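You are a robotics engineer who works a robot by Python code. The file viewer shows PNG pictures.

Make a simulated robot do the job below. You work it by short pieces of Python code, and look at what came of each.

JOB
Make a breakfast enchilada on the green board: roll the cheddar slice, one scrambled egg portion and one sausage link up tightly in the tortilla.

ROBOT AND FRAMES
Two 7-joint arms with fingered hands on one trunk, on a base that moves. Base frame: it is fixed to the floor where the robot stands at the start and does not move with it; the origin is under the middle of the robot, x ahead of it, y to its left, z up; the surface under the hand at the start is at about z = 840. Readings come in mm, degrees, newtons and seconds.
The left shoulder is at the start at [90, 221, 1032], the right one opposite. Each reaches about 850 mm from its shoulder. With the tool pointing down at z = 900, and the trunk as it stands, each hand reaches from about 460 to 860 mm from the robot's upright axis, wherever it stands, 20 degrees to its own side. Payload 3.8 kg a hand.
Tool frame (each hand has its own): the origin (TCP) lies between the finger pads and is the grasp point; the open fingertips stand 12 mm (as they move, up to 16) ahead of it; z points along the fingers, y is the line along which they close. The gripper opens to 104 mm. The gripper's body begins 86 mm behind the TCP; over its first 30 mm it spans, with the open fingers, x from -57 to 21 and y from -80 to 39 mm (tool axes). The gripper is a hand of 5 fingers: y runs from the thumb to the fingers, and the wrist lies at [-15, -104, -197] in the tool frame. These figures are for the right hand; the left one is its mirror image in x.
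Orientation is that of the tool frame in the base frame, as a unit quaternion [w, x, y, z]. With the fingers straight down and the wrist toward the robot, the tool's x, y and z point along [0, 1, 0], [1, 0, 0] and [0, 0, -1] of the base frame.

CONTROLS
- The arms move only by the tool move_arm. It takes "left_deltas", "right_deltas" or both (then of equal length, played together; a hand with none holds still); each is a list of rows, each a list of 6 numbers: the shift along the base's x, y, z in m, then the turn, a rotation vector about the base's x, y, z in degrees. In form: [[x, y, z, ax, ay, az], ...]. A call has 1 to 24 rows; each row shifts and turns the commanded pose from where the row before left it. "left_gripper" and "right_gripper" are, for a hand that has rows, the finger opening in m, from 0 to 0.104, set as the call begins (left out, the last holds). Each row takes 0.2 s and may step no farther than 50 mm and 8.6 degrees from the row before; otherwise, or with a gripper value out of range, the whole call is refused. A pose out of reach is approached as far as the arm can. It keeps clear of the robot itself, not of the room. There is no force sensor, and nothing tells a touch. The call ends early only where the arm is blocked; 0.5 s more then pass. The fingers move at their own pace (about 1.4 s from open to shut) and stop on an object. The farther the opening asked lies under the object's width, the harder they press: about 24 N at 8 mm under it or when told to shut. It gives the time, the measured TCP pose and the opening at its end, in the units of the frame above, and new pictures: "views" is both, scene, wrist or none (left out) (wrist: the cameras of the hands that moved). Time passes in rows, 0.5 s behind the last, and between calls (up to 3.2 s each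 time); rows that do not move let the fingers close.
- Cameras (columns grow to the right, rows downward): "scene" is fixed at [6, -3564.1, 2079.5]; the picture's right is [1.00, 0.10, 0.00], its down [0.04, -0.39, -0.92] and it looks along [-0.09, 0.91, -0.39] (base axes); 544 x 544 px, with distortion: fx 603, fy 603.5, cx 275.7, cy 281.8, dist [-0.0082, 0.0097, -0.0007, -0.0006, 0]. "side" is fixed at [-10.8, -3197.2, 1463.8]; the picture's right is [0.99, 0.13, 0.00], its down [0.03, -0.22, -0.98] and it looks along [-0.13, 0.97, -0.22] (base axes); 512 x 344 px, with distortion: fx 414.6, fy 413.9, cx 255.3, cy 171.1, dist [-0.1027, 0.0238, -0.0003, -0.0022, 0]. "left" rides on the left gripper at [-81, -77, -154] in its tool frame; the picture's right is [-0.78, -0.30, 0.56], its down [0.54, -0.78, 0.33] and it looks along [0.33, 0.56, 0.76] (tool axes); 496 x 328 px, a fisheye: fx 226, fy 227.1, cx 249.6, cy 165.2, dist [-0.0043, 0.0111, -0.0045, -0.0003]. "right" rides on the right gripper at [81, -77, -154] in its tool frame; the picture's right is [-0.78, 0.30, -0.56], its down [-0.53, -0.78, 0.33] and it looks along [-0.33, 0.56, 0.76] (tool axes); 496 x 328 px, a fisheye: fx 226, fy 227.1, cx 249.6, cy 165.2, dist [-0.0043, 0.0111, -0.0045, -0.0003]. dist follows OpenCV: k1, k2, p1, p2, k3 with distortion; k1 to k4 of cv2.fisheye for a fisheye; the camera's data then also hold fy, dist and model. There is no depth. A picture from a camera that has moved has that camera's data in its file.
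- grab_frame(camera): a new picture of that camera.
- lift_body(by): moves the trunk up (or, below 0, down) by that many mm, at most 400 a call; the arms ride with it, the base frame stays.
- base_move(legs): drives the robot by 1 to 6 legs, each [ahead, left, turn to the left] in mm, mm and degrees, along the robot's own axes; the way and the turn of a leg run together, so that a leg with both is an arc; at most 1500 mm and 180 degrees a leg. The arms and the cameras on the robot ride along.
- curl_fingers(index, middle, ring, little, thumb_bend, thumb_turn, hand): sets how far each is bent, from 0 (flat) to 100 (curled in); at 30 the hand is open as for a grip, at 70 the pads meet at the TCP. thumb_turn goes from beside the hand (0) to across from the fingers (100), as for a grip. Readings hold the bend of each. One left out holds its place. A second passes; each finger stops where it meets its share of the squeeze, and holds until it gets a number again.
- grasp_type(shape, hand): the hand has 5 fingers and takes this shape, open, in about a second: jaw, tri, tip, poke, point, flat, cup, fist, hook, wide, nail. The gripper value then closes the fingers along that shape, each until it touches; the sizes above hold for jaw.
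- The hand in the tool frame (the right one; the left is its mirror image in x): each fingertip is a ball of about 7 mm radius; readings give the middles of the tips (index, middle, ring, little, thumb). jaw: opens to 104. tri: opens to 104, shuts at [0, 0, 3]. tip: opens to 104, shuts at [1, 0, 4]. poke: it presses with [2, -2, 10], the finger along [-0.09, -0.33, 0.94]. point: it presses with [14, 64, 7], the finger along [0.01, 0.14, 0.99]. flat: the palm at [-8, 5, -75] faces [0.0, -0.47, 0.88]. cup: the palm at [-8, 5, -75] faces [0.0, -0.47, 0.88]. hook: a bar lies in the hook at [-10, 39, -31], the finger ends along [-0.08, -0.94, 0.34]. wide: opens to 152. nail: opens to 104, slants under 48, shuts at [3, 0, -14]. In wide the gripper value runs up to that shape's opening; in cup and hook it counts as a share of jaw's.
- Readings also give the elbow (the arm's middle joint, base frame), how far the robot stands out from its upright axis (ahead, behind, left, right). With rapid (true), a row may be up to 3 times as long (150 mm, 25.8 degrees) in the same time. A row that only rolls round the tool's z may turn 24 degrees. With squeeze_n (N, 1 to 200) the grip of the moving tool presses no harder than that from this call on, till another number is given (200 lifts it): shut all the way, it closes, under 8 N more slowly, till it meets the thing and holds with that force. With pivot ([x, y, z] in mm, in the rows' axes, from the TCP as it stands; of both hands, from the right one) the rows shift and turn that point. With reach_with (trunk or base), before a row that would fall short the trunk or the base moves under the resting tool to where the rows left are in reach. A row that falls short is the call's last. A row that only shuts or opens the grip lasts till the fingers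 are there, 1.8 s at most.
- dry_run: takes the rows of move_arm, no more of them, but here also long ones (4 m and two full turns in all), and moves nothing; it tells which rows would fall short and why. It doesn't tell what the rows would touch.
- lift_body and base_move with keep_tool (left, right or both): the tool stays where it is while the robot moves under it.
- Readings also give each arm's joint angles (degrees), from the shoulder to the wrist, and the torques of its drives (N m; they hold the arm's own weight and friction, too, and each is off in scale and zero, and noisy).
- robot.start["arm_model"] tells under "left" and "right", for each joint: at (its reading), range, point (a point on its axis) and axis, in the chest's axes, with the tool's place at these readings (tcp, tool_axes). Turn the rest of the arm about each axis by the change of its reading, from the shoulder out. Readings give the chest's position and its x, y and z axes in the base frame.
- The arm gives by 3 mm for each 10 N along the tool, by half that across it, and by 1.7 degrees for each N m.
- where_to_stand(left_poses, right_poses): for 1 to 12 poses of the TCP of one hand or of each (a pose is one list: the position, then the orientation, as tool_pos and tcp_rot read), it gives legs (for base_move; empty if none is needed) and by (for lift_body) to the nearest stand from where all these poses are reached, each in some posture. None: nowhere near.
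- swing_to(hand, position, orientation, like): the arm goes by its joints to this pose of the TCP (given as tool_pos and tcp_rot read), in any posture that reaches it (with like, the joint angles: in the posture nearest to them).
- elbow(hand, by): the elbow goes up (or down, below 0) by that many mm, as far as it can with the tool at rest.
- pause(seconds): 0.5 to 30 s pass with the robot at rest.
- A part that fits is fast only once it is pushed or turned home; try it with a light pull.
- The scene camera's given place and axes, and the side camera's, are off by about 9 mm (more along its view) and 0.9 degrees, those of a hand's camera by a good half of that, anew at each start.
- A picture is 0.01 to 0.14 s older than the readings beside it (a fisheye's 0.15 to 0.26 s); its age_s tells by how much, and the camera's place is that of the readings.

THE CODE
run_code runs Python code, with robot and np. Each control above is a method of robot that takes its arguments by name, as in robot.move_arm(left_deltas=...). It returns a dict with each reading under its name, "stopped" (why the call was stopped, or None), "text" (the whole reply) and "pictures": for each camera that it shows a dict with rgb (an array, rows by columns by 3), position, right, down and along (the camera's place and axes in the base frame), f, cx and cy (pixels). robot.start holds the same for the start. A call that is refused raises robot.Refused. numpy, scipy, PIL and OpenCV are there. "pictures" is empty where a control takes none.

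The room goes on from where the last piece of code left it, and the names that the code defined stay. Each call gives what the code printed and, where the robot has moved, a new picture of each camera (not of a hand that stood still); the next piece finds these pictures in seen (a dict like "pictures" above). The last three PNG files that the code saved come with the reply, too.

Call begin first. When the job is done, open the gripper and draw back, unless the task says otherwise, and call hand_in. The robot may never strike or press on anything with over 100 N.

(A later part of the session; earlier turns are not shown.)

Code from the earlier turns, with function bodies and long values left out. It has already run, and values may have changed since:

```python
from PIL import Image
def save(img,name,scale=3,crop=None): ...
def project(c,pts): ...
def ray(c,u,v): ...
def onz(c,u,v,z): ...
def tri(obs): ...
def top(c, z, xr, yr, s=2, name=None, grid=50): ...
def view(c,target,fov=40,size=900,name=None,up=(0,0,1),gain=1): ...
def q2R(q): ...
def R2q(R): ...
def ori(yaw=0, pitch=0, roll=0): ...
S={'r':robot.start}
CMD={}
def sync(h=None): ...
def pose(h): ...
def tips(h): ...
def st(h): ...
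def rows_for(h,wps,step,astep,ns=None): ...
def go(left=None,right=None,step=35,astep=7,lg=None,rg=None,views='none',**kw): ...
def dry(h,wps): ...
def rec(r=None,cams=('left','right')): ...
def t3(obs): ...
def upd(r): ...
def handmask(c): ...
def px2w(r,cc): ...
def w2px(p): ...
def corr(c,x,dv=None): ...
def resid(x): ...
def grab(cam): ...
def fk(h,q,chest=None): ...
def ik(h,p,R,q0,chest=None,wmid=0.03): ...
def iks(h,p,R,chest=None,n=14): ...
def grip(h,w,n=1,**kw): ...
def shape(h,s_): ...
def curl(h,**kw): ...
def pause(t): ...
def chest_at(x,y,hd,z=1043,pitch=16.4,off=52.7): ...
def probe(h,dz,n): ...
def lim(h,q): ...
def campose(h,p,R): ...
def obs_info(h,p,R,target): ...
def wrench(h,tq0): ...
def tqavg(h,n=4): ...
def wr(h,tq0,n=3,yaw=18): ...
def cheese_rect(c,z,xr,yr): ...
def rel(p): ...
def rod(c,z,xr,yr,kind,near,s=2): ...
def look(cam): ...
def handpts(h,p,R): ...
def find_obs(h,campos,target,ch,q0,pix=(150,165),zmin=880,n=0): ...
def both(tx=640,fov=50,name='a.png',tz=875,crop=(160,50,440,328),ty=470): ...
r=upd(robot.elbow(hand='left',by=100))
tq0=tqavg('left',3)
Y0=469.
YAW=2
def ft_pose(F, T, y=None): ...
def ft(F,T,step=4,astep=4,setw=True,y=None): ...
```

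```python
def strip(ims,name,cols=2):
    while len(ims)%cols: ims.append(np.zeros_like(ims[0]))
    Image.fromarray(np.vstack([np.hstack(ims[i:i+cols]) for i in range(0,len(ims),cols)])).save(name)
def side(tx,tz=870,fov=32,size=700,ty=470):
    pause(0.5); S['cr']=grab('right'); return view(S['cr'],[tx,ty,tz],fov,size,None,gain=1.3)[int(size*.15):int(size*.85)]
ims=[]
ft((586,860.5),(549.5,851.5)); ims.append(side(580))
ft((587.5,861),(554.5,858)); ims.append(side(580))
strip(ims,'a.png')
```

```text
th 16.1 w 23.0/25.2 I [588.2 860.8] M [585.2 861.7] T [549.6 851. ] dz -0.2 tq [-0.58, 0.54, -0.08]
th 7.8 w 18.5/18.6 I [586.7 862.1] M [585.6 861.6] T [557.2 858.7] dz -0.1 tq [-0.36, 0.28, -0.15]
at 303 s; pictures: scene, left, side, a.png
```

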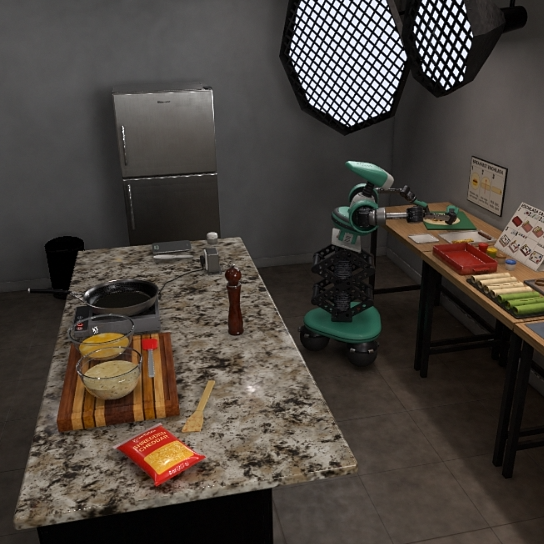

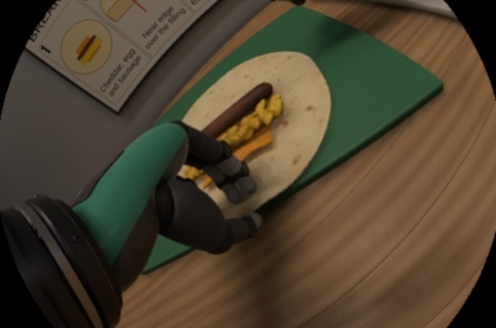

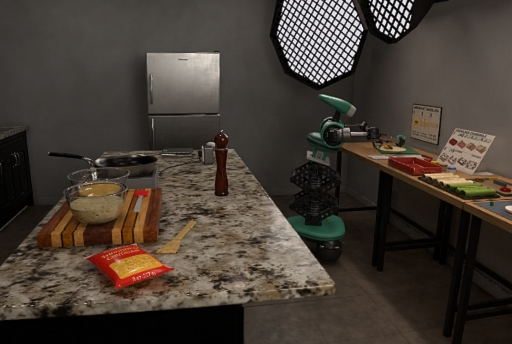

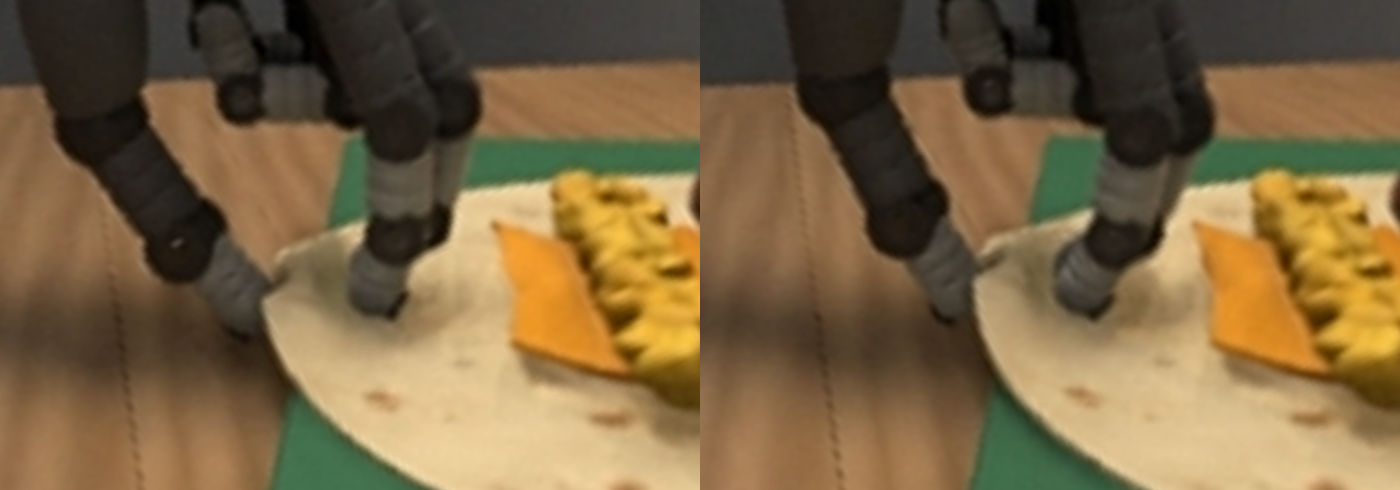

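```python
ims=[side(575,866,20)]
ft((589,862),(557,867),setw=False); ims.append(side(575,866,20))
strip(ims,'a.png'); save(np.clip(grab('left')['rgb']*1.4,0,255).astype(np.uint8),'b.png',7,(190,150,310,270))
```

```text
th -6.2 w 17.8/18.2 I [589.4 860.5] M [587.2 860.9] T [558.1 863.7] dz -2.3 tq [-0.47, 0.26, -0.09]
at 305 s; pictures: scene, left, side, a.png, b.png
```

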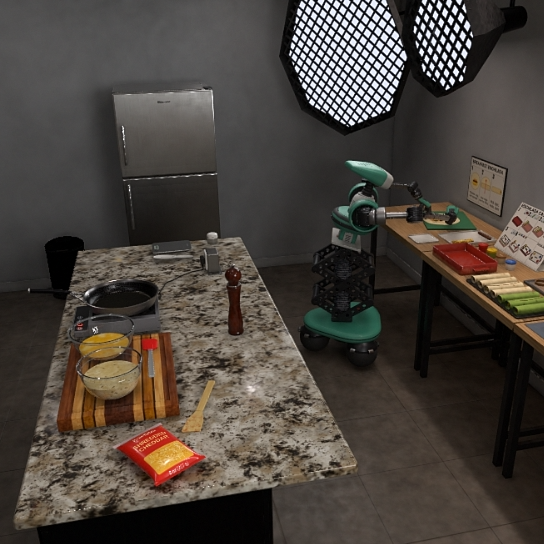

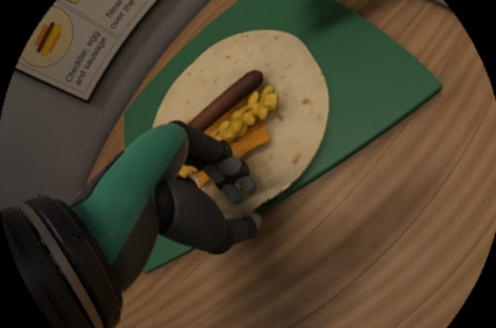

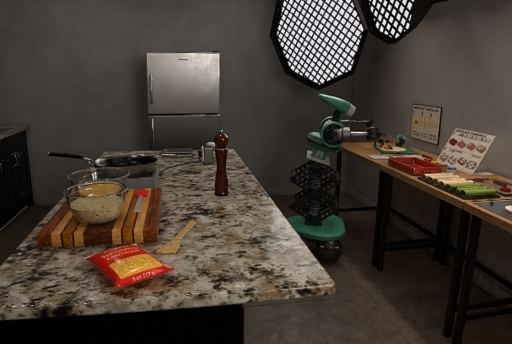

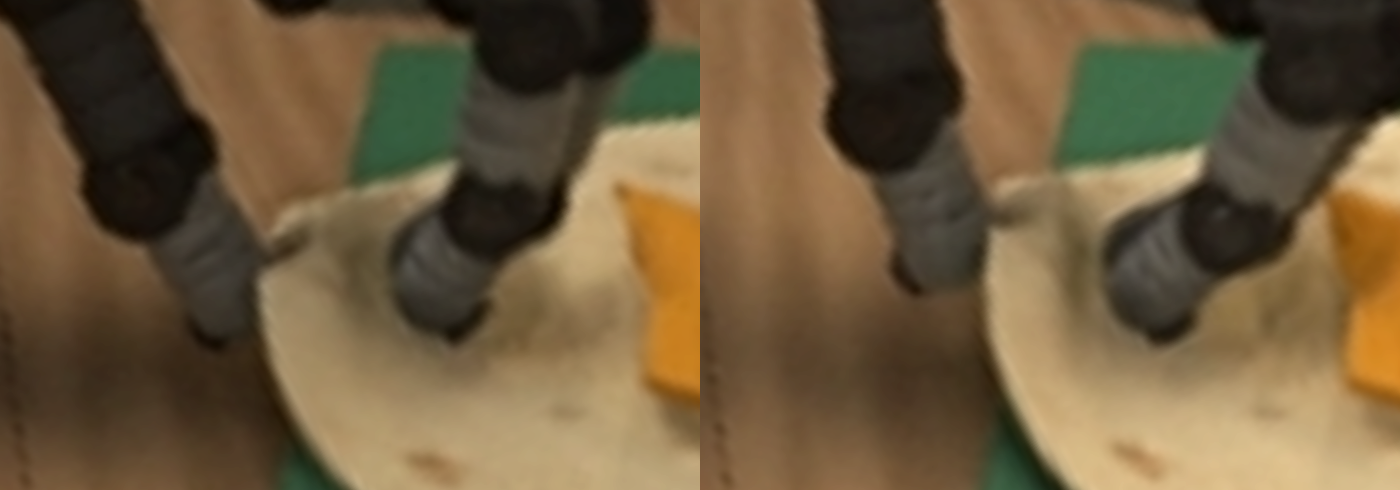

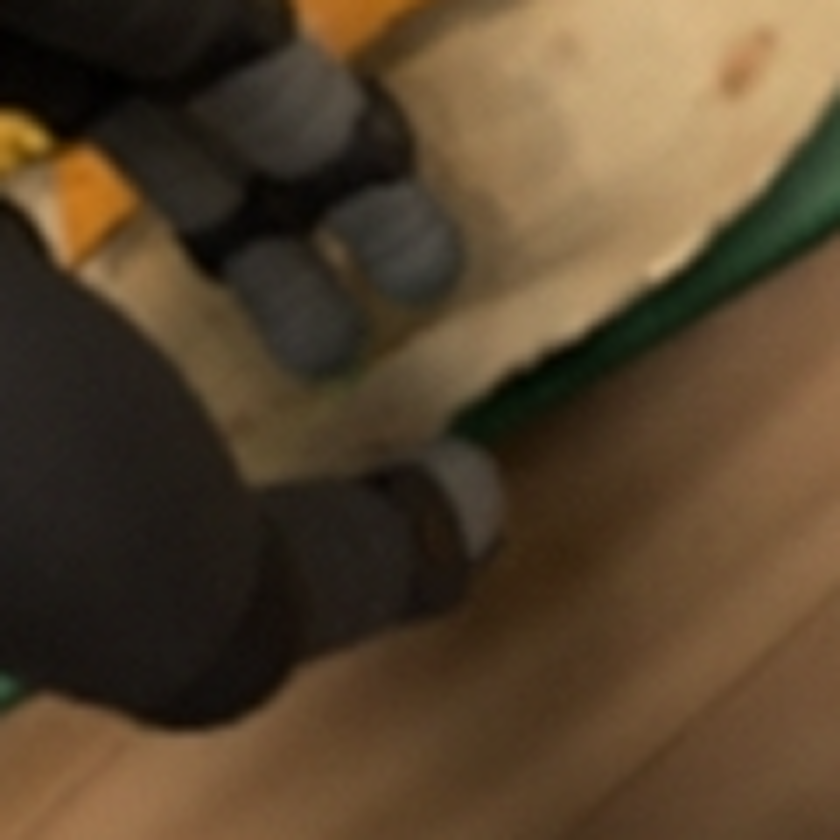

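```python
ims=[]
ft((590.5,863.5),(562,875)); ims.append(side(578,868,20))
ft((590.5,863.5),(567,877)); ims.append(side(578,868,20))
strip(ims,'a.png'); save(np.clip(grab('left')['rgb']*1.4,0,255).astype(np.uint8),'b.png',7,(190,150,310,270))
```

```text
th -19.2 w 16.1/14.6 I [588.6 864.9] M [587.  863.9] T [564.4 874.3] dz -0.7 tq [-0.35, 0.5, -0.12]
th -26.7 w 12.5/12.8 I [590.3 861.5] M [589.5 862.3] T [568.9 875.5] dz -2.2 tq [-0.33, 0.39, -0.13]
at 309 s; pictures: scene, left, side, a.png, b.png
```

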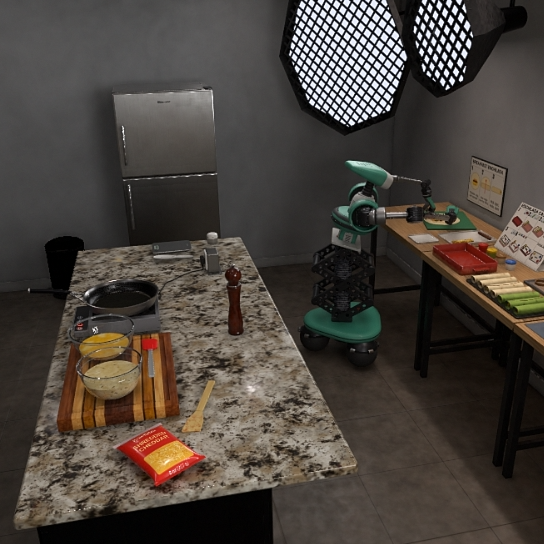

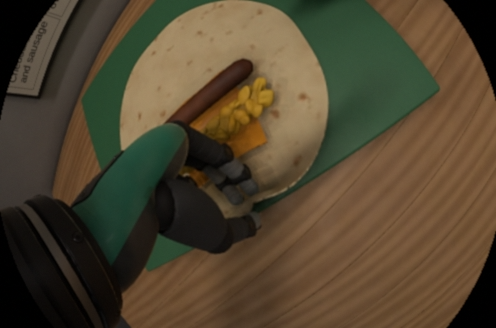

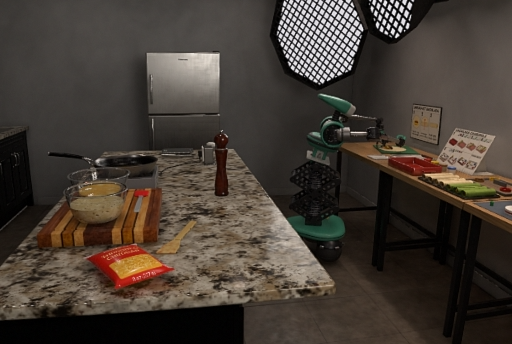

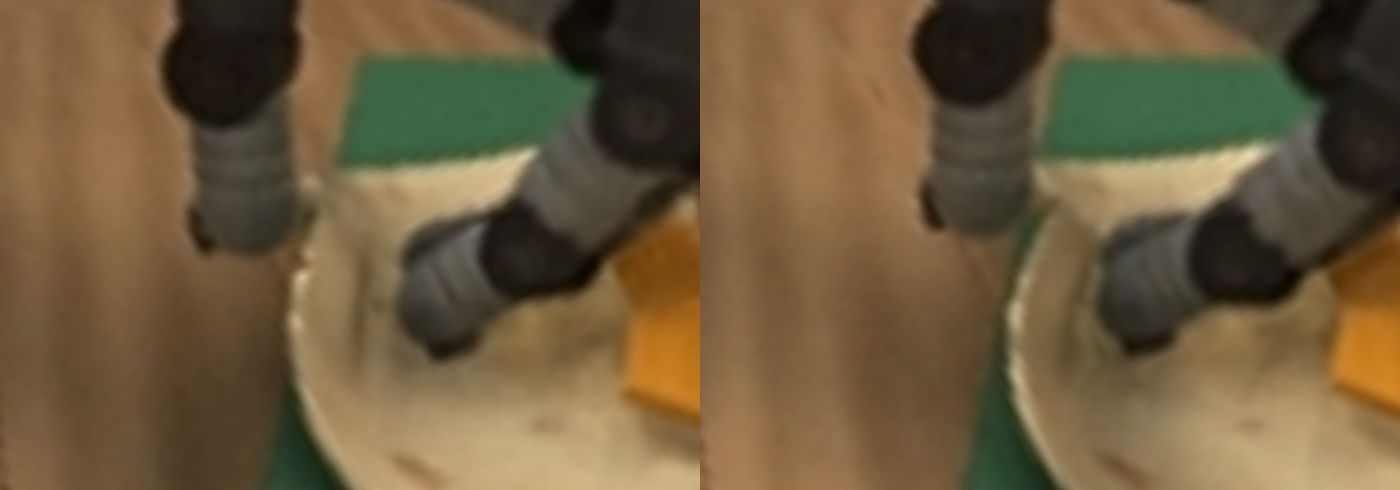

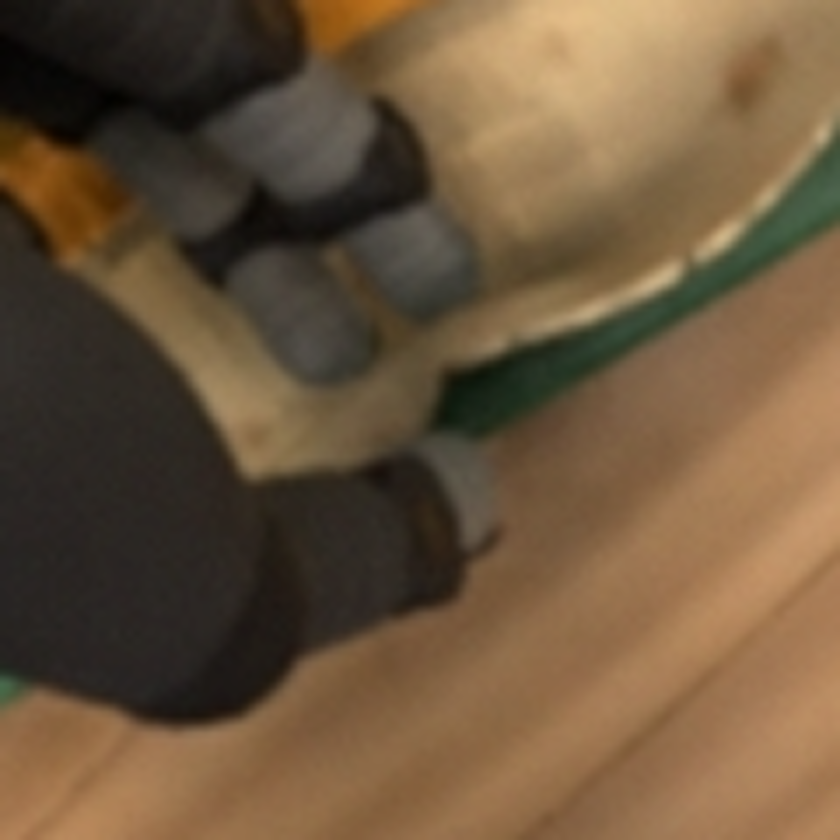

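```python
ims=[]
ft((590,863.5),(556,872)); ims.append(side(578,868,20))
ft((589,862.5),(543,860)); ims.append(side(578,868,20))
strip(ims,'a.png'); save(np.clip(grab('left')['rgb']*1.4,0,255).astype(np.uint8),'b.png',7,(190,150,310,270))
```

```text
th -11.6 w 20.4/21.9 I [590.2 861.3] M [590.2 861.9] T [555.4 870.3] dz -1.3 tq [-0.49, 0.57, -0.05]
th 5.0 w 31.5/34.3 I [590.2 860. ] M [588.9 860.6] T [543.  858.2] dz -2.0 tq [-0.43, 0.41, -0.16]
at 313 s; pictures: scene, left, side, a.png, b.png
```

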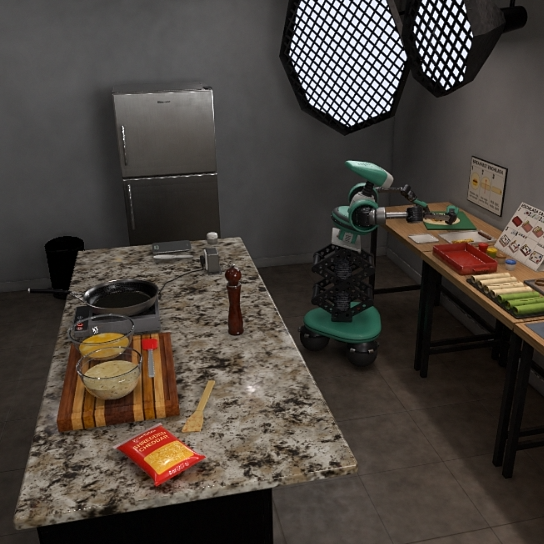

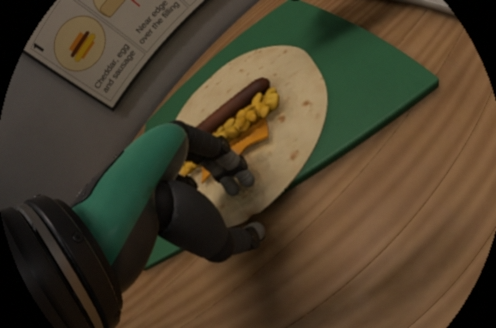

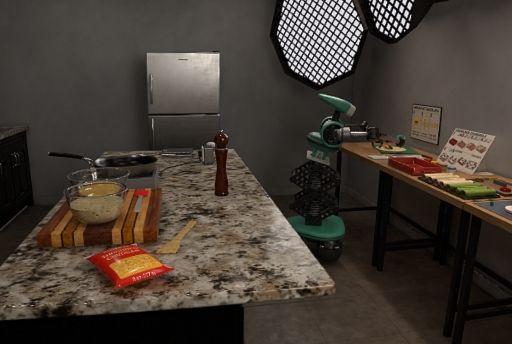

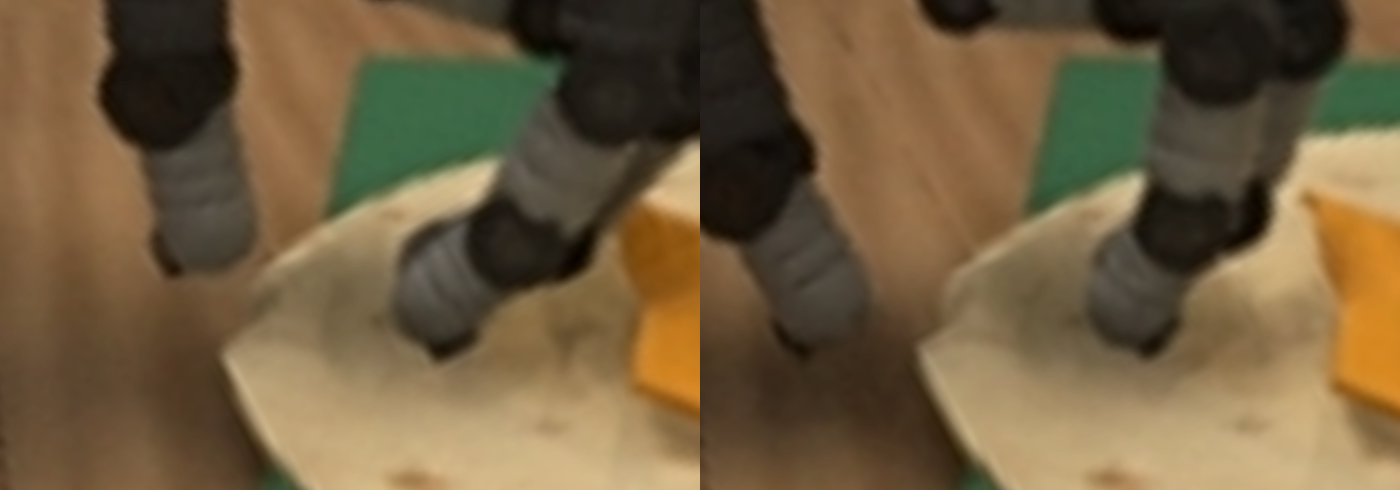

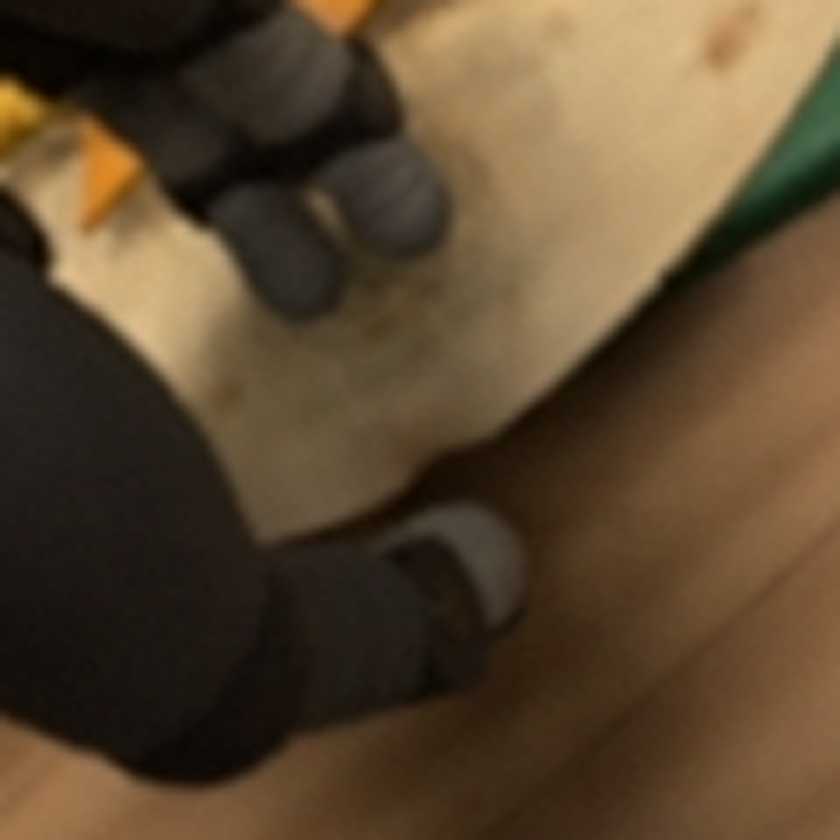

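```python
def tpose(T,th,y=None,k=4):
    # put fingertip k (4 thumb; 0 = mid of index/middle) centre at T=(x,z) with pitch th, present opening
    f=np.array(S['r']['left_fingertips']); f=f[4].copy() if k==4 else (f[0]+f[1])/2
    f[0]=0; R=ori(YAW,th); return np.array([T[0],Y0 if y is None else y,T[1]])-R.apply(f),R
def tgo(wps,step=3,astep=3,k=4,**kw):
    r=go(left=[tpose(w[:2],w[2],k=k) for w in wps],step=step,astep=astep,**kw)
    t=tips('left'); print('w %.1f'%S['r']['left_grip_width'],'I',t[0][[0,2]],'M',t[1][[0,2]],'T',t[4][[0,2]],'err',np.round(pose('left')[0]-CMD['left'][0],1),'tq',S['r']['left_joint torques'][4:],'elb',S['r']['left_elbow'])
Y0=460
tgo([(541,862,10)]); 
dry('left',[tpose((546,852),18),tpose((560,862),45)])
tgo([(542,852.5,18)])
ims=[side(570,862,20)]
tgo([(549,852,18)])
ims.append(side(570,862,20)); strip(ims,'a.png'); save(np.clip(grab('left')['rgb']*1.4,0,255).astype(np.uint8),'b.png',7,(190,150,310,270))
```

```text
w 33.7 I [587.9 865.6] M [586.  866.2] T [541.  859.9] err [ 0.1 -1.  -2.3] tq [-0.69, 0.72, -0.05] elb [147.8, 634.3, 994.2]
every row is in reach
left fingertips at the last pose, as now bent (base frame): [[595.0, 453.0, 891.0], [593.0, 470.0, 890.0], [531.0, 484.0, 912.0], [525.0, 495.0, 916.0], [560.0, 460.0, 859.0]]
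w 33.7 I [588.2 862.2] M [587.3 862.6] T [542.6 850. ] err [ 0.7 -1.4 -2.6] tq [-0.63, 0.74, -0.02] elb [119.2, 630.4, 965.3]
w 31.1 I [595.3 861.8] M [594.4 862. ] T [550.9 848.5] err [ 0.8 -1.3 -2.5] tq [-0.56, 0.55, -0.08] elb [125.9, 631.1, 972.7]
at 317 s; pictures: scene, left, side, a.png, b.png
```

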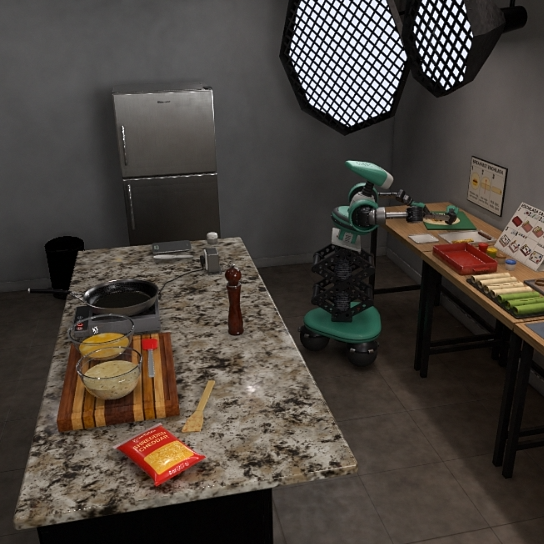

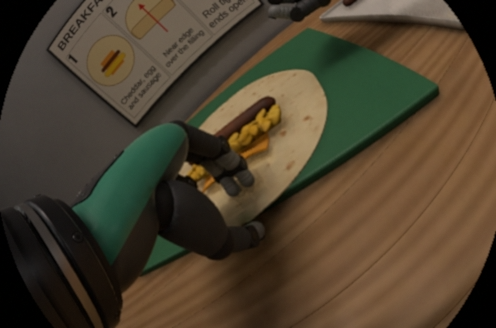

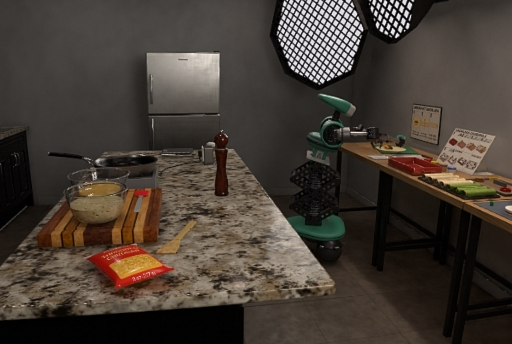

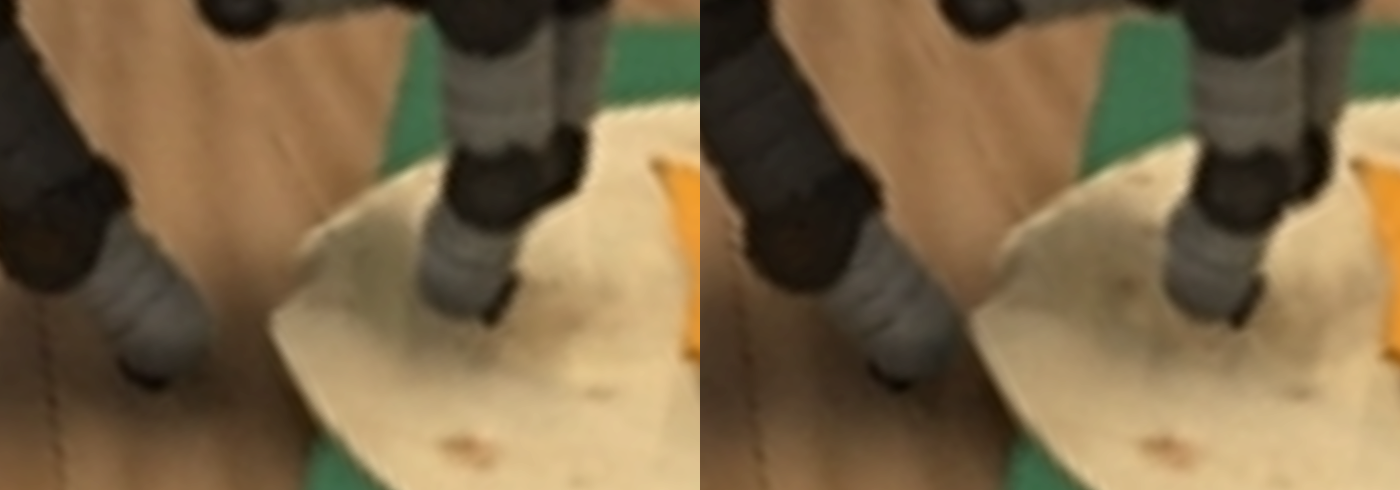

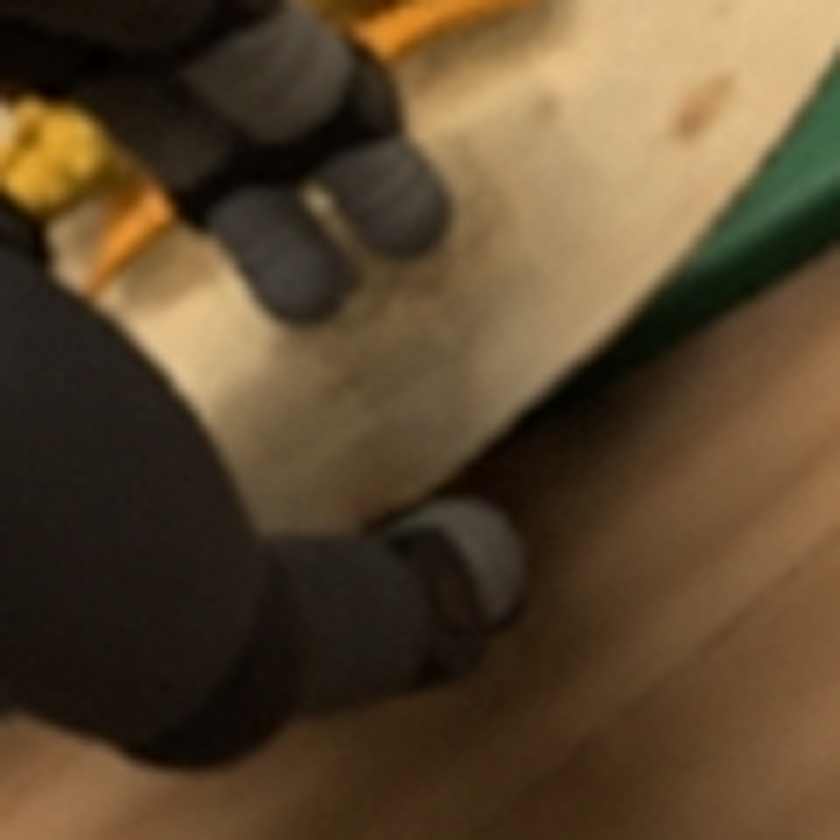

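```python
CMD['left']=(CMD['left'][0]+np.array([0.6,-1.2,-2.2]),CMD['left'][1]); Y0=459
ims=[]
tgo([(553,851,24),(556.5,855,32)]); ims.append(side(575,866,20))
tgo([(562,859.5,38)]); ims.append(side(575,866,20))
strip(ims,'a.png'); save(np.clip(grab('left')['rgb']*1.4,0,255).astype(np.uint8),'b.png',7,(190,150,310,270))
```

```text
w 32.9 I [596.8 878. ] M [595.9 878.2] T [555.4 854.3] err [ 0.6  0.9 -0.8] tq [-0.67, 0.71, -0.09] elb [85.5, 613.3, 935.9]
w 32.9 I [599.7 886.5] M [598.8 886.6] T [561.  858.6] err [-0.9  0.5 -1. ] tq [-0.7, 0.77, -0.12] elb [76.6, 603.9, 914.8]
at 321 s; pictures: scene, left, side, a.png, b.png
```

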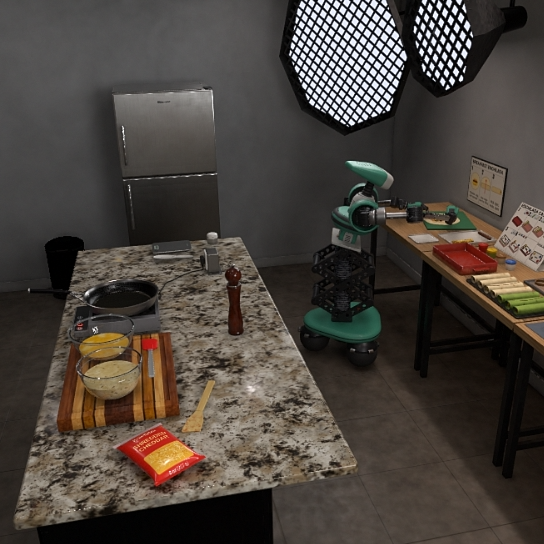

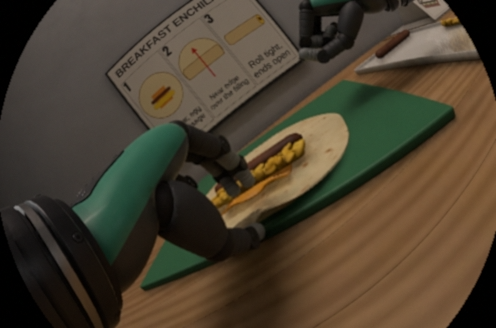

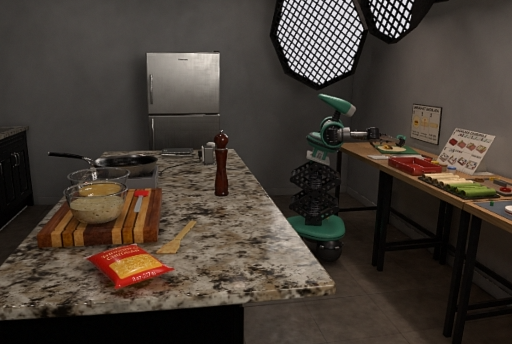

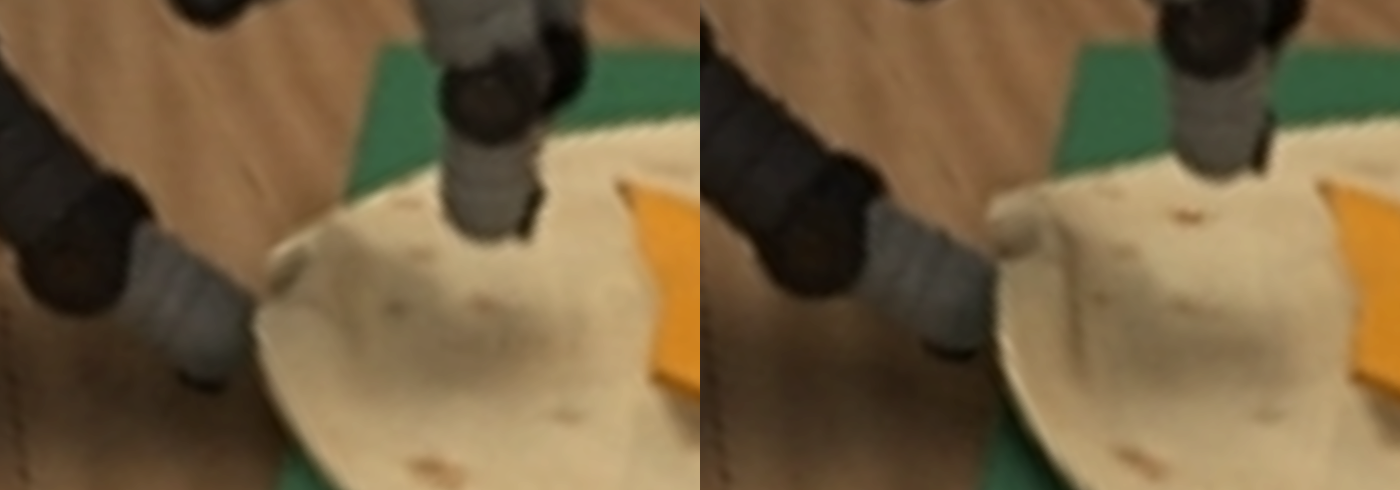

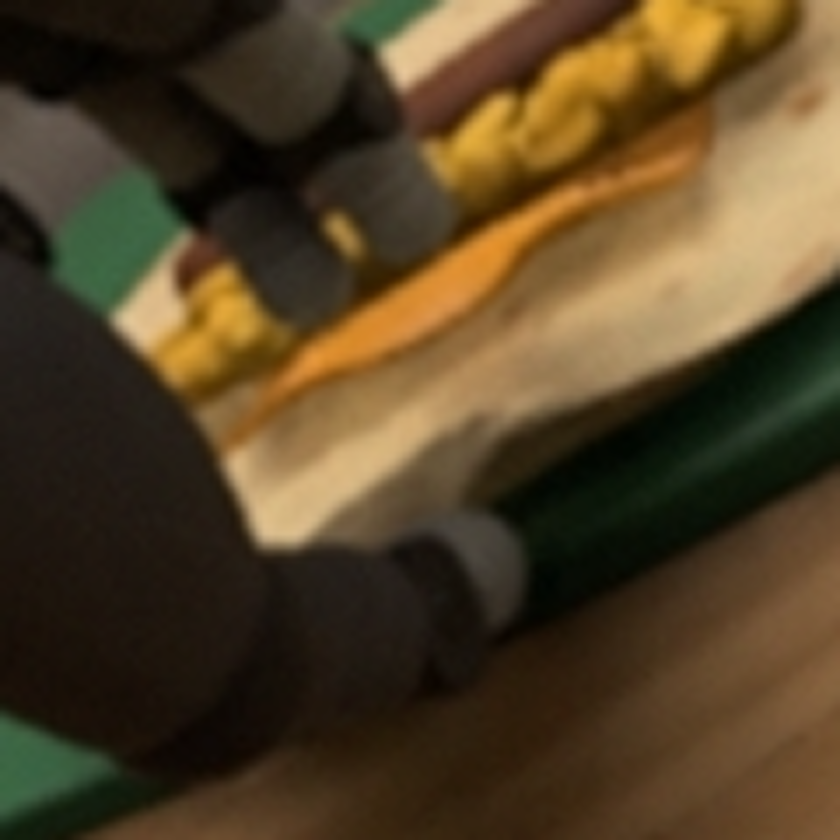

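```python
ims=[]
tgo([(561.5,867,40)]); ims.append(side(578,872,20))
tgo([(561.5,874,42)]); ims.append(side(578,872,20))
strip(ims,'a.png'); save(np.clip(grab('left')['rgb']*1.4,0,255).astype(np.uint8),'b.png',7,(190,150,310,270))
```

```text
w 32.9 I [598.  895.2] M [597.  895.3] T [560.2 866.1] err [-1.2  1.6 -1.1] tq [-0.71, 0.8, -0.14] elb [73.6, 600.1, 912.3]
w 32.9 I [598.3 903.5] M [597.2 903.6] T [561.5 873. ] err [ 0.2  2.  -1.1] tq [-0.7, 0.8, -0.04] elb [69.2, 595.8, 906.4]
at 324 s; pictures: scene, left, side, a.png, b.png
```

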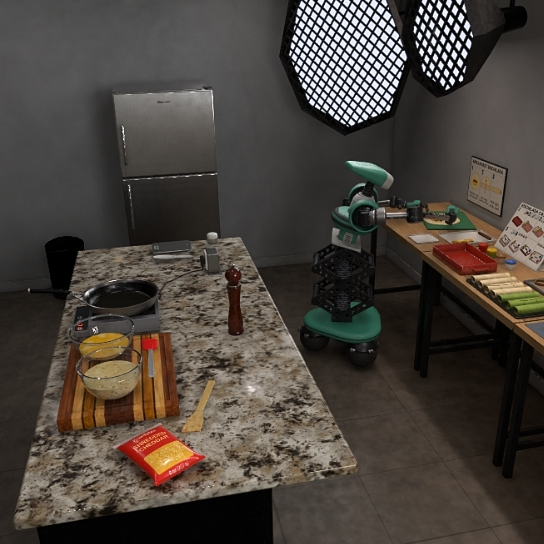

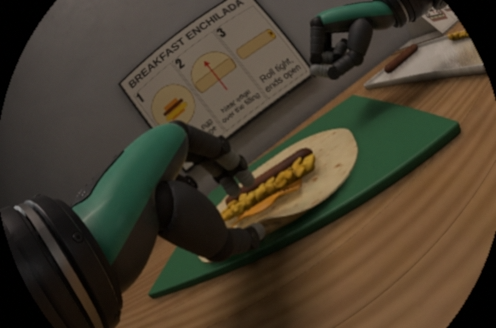

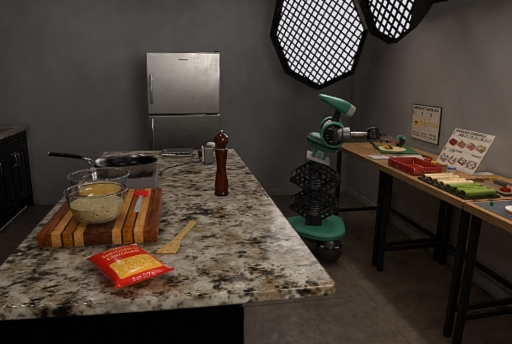

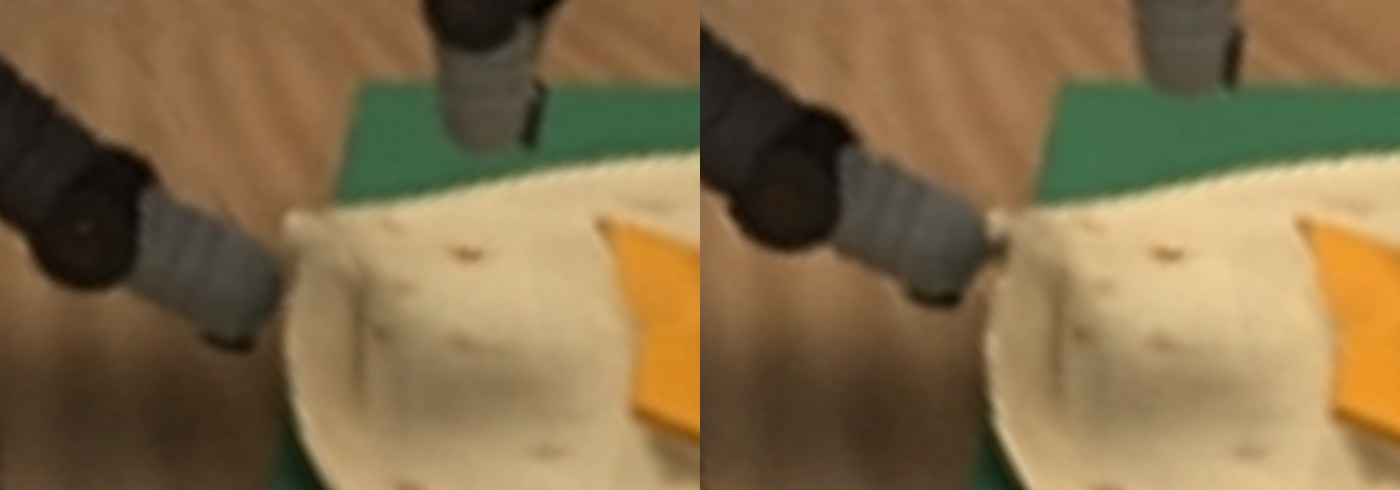

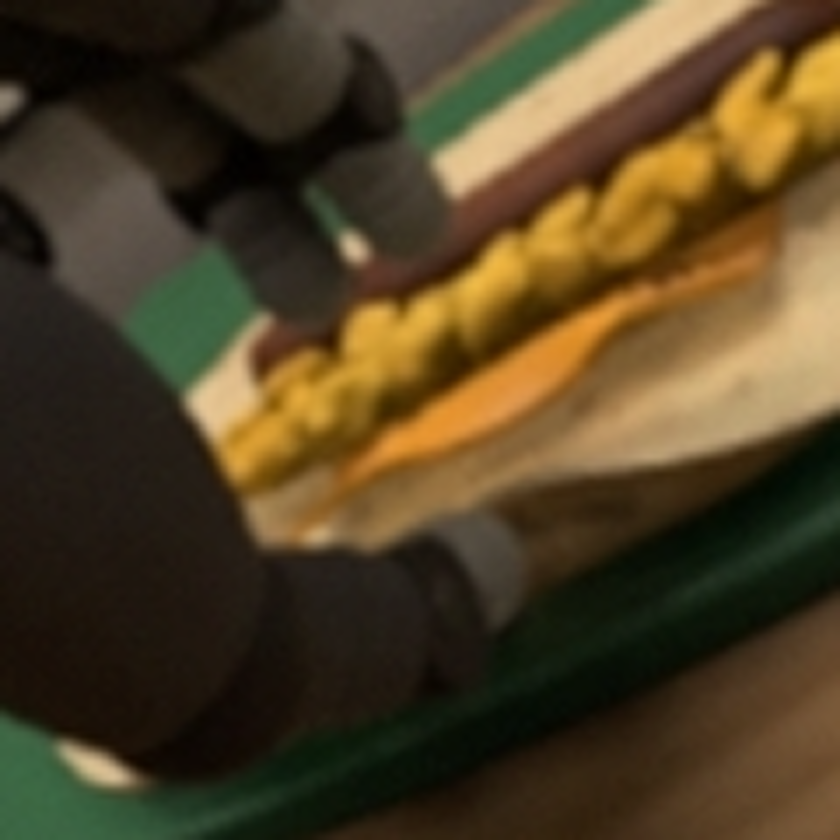

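```python
ims=[]
tgo([(570,879,42)]); ims.append(side(590,878,22))
tgo([(579,883,42)]); ims.append(side(590,878,22))
strip(ims,'a.png'); save(np.clip(grab('left')['rgb']*1.4,0,255).astype(np.uint8),'b.png',7,(190,150,310,270))
```

```text
w 32.9 I [606.5 907.6] M [605.6 907.8] T [569.8 877.1] err [-0.   2.3 -2. ] tq [-0.65, 0.77, -0.1] elb [79.5, 600.2, 913.3]
w 32.9 I [614.6 912.9] M [613.6 913.1] T [578.  882.4] err [-0.9  1.7 -0.7] tq [-0.62, 0.76, -0.07] elb [91.2, 604.2, 913.5]
at 328 s; pictures: scene, left, side, a.png, b.png
```

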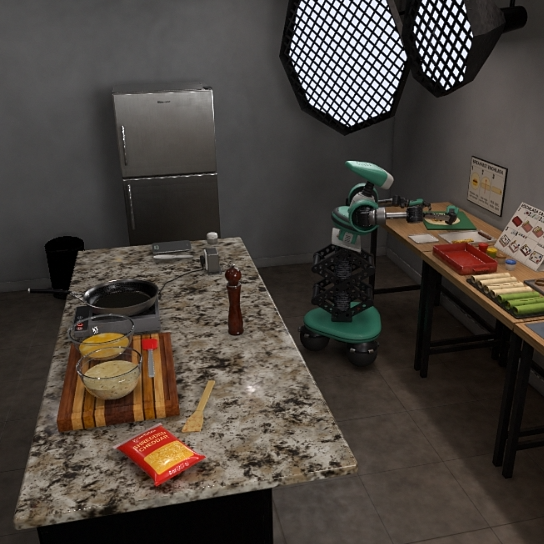

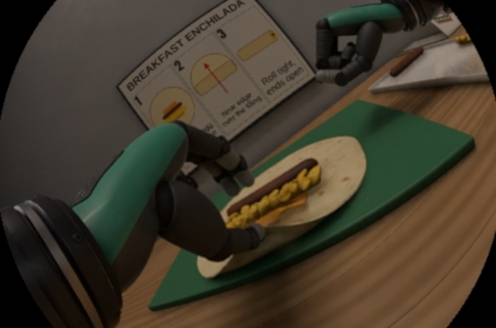

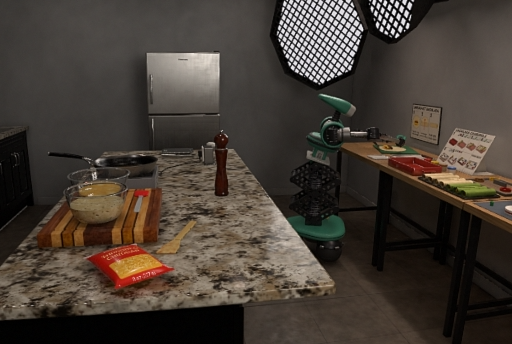

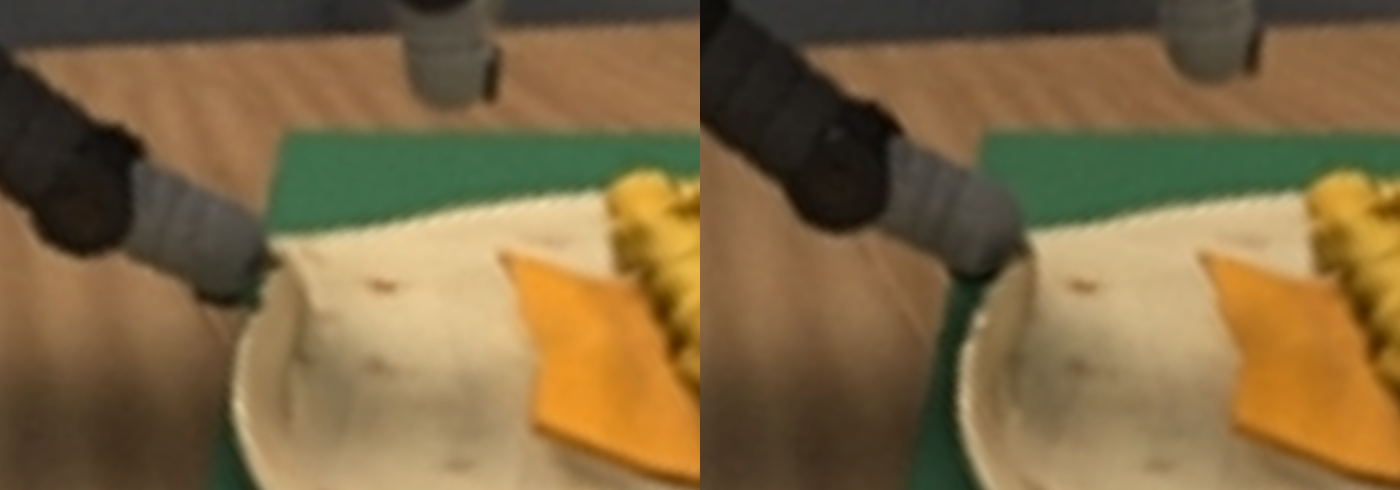

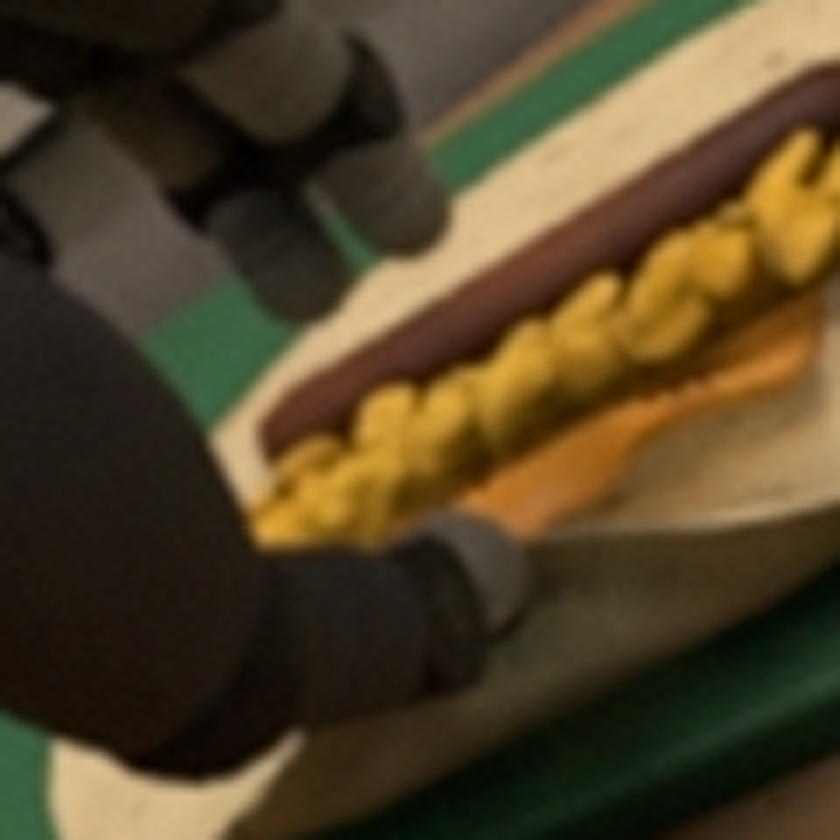

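```python
ims=[]
tgo([(584,880,42)]); ims.append(side(595,875,22))
tgo([(584,871,42)]); ims.append(side(595,875,22))
strip(ims,'a.png'); save(np.clip(grab('left')['rgb']*1.4,0,255).astype(np.uint8),'b.png',7,(190,150,310,270))
```

```text
w 32.9 I [619.9 910.1] M [619.  910.3] T [583.3 879.6] err [-0.6  1.3 -0.5] tq [-0.71, 0.75, -0.07] elb [98.7, 606.2, 913.6]
w 32.9 I [618.8 900.4] M [617.8 900.5] T [582.2 869.8] err [-1.7  3.1 -1.3] tq [-0.72, 0.74, -0.11] elb [96.3, 604.3, 912.2]
at 330 s; pictures: scene, left, side, a.png, b.png
```

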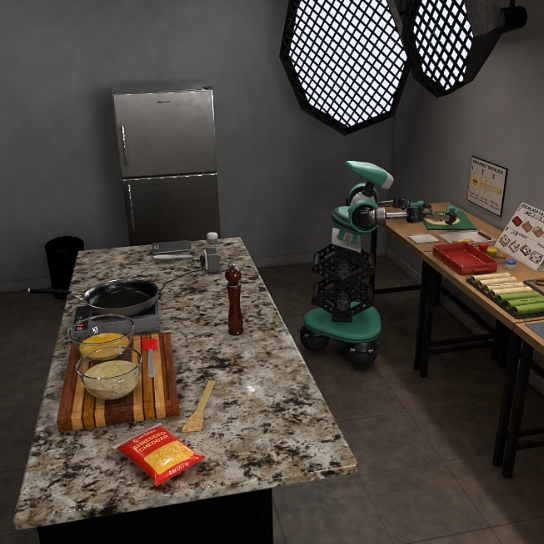

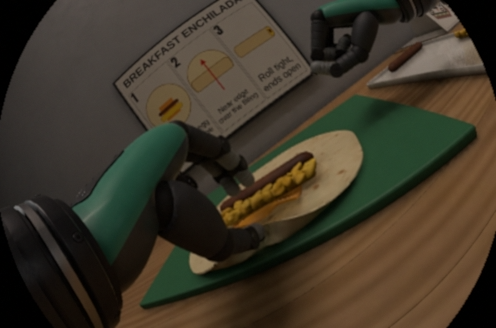

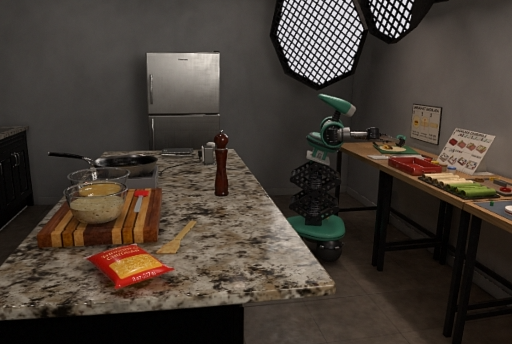

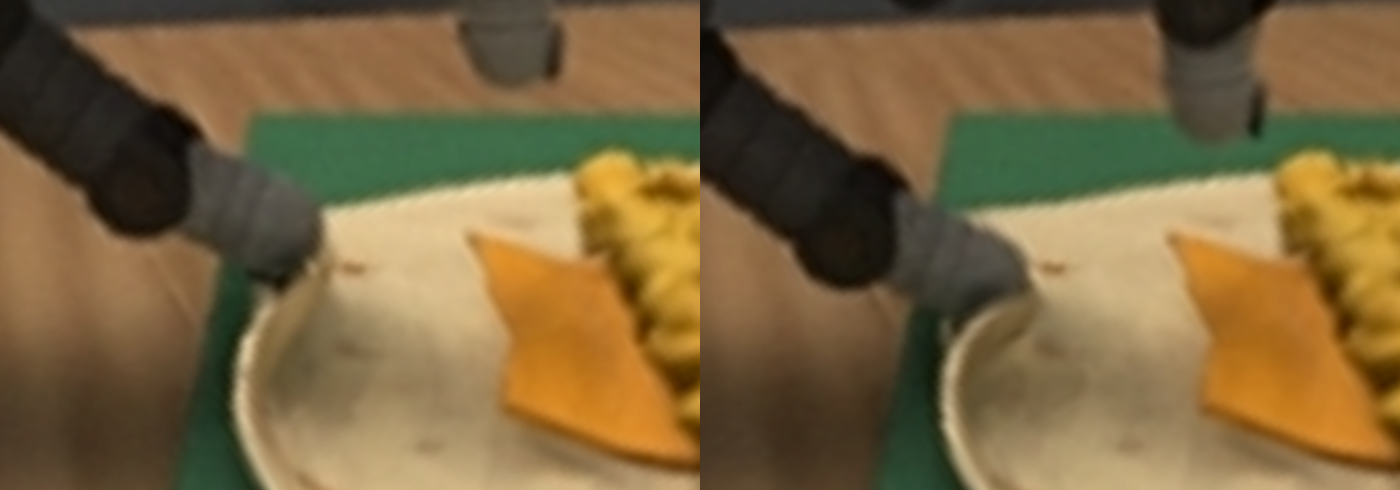

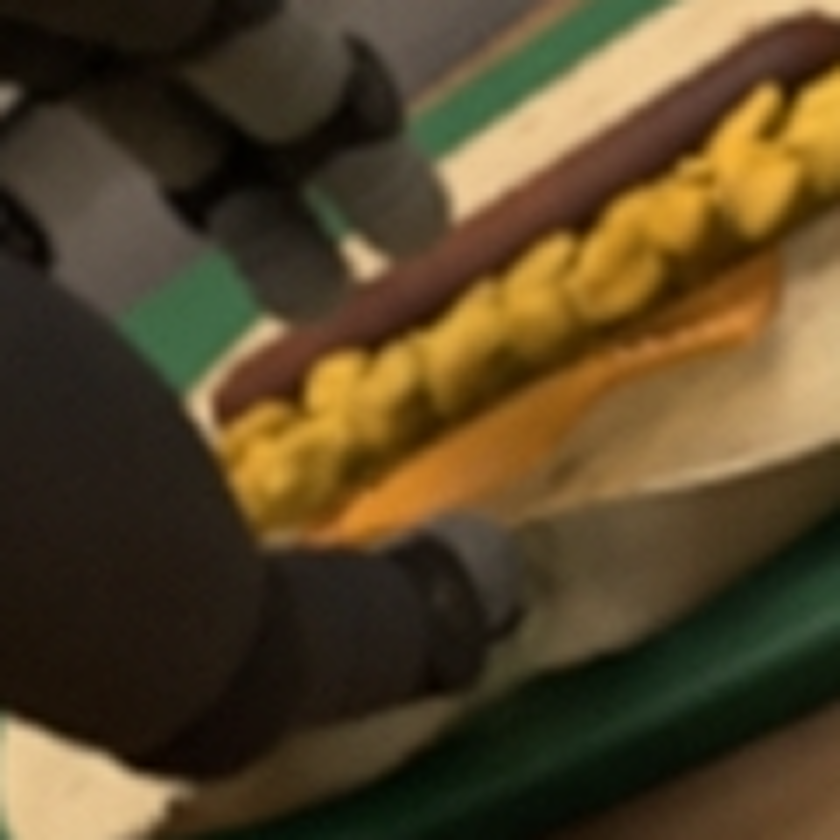

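```python
ims=[]
tgo([(577,866.5,42)]); ims.append(side(590,870,22))
tgo([(570,864.5,42)]); ims.append(side(590,870,22))
strip(ims,'a.png'); save(np.clip(grab('left')['rgb']*1.4,0,255).astype(np.uint8),'b.png',7,(190,150,310,270))
```

```text
w 32.9 I [612.8 896.7] M [611.8 896.8] T [576.2 866.1] err [-0.7  0.4 -0.5] tq [-0.61, 0.69, -0.17] elb [86.9, 600.4, 908.7]
w 32.9 I [605.7 894. ] M [604.7 894.1] T [569.1 863.4] err [-0.8  1.1 -1.2] tq [-0.7, 0.72, -0.14] elb [74.7, 595.6, 906.6]
at 334 s; pictures: scene, left, side, a.png, b.png
```

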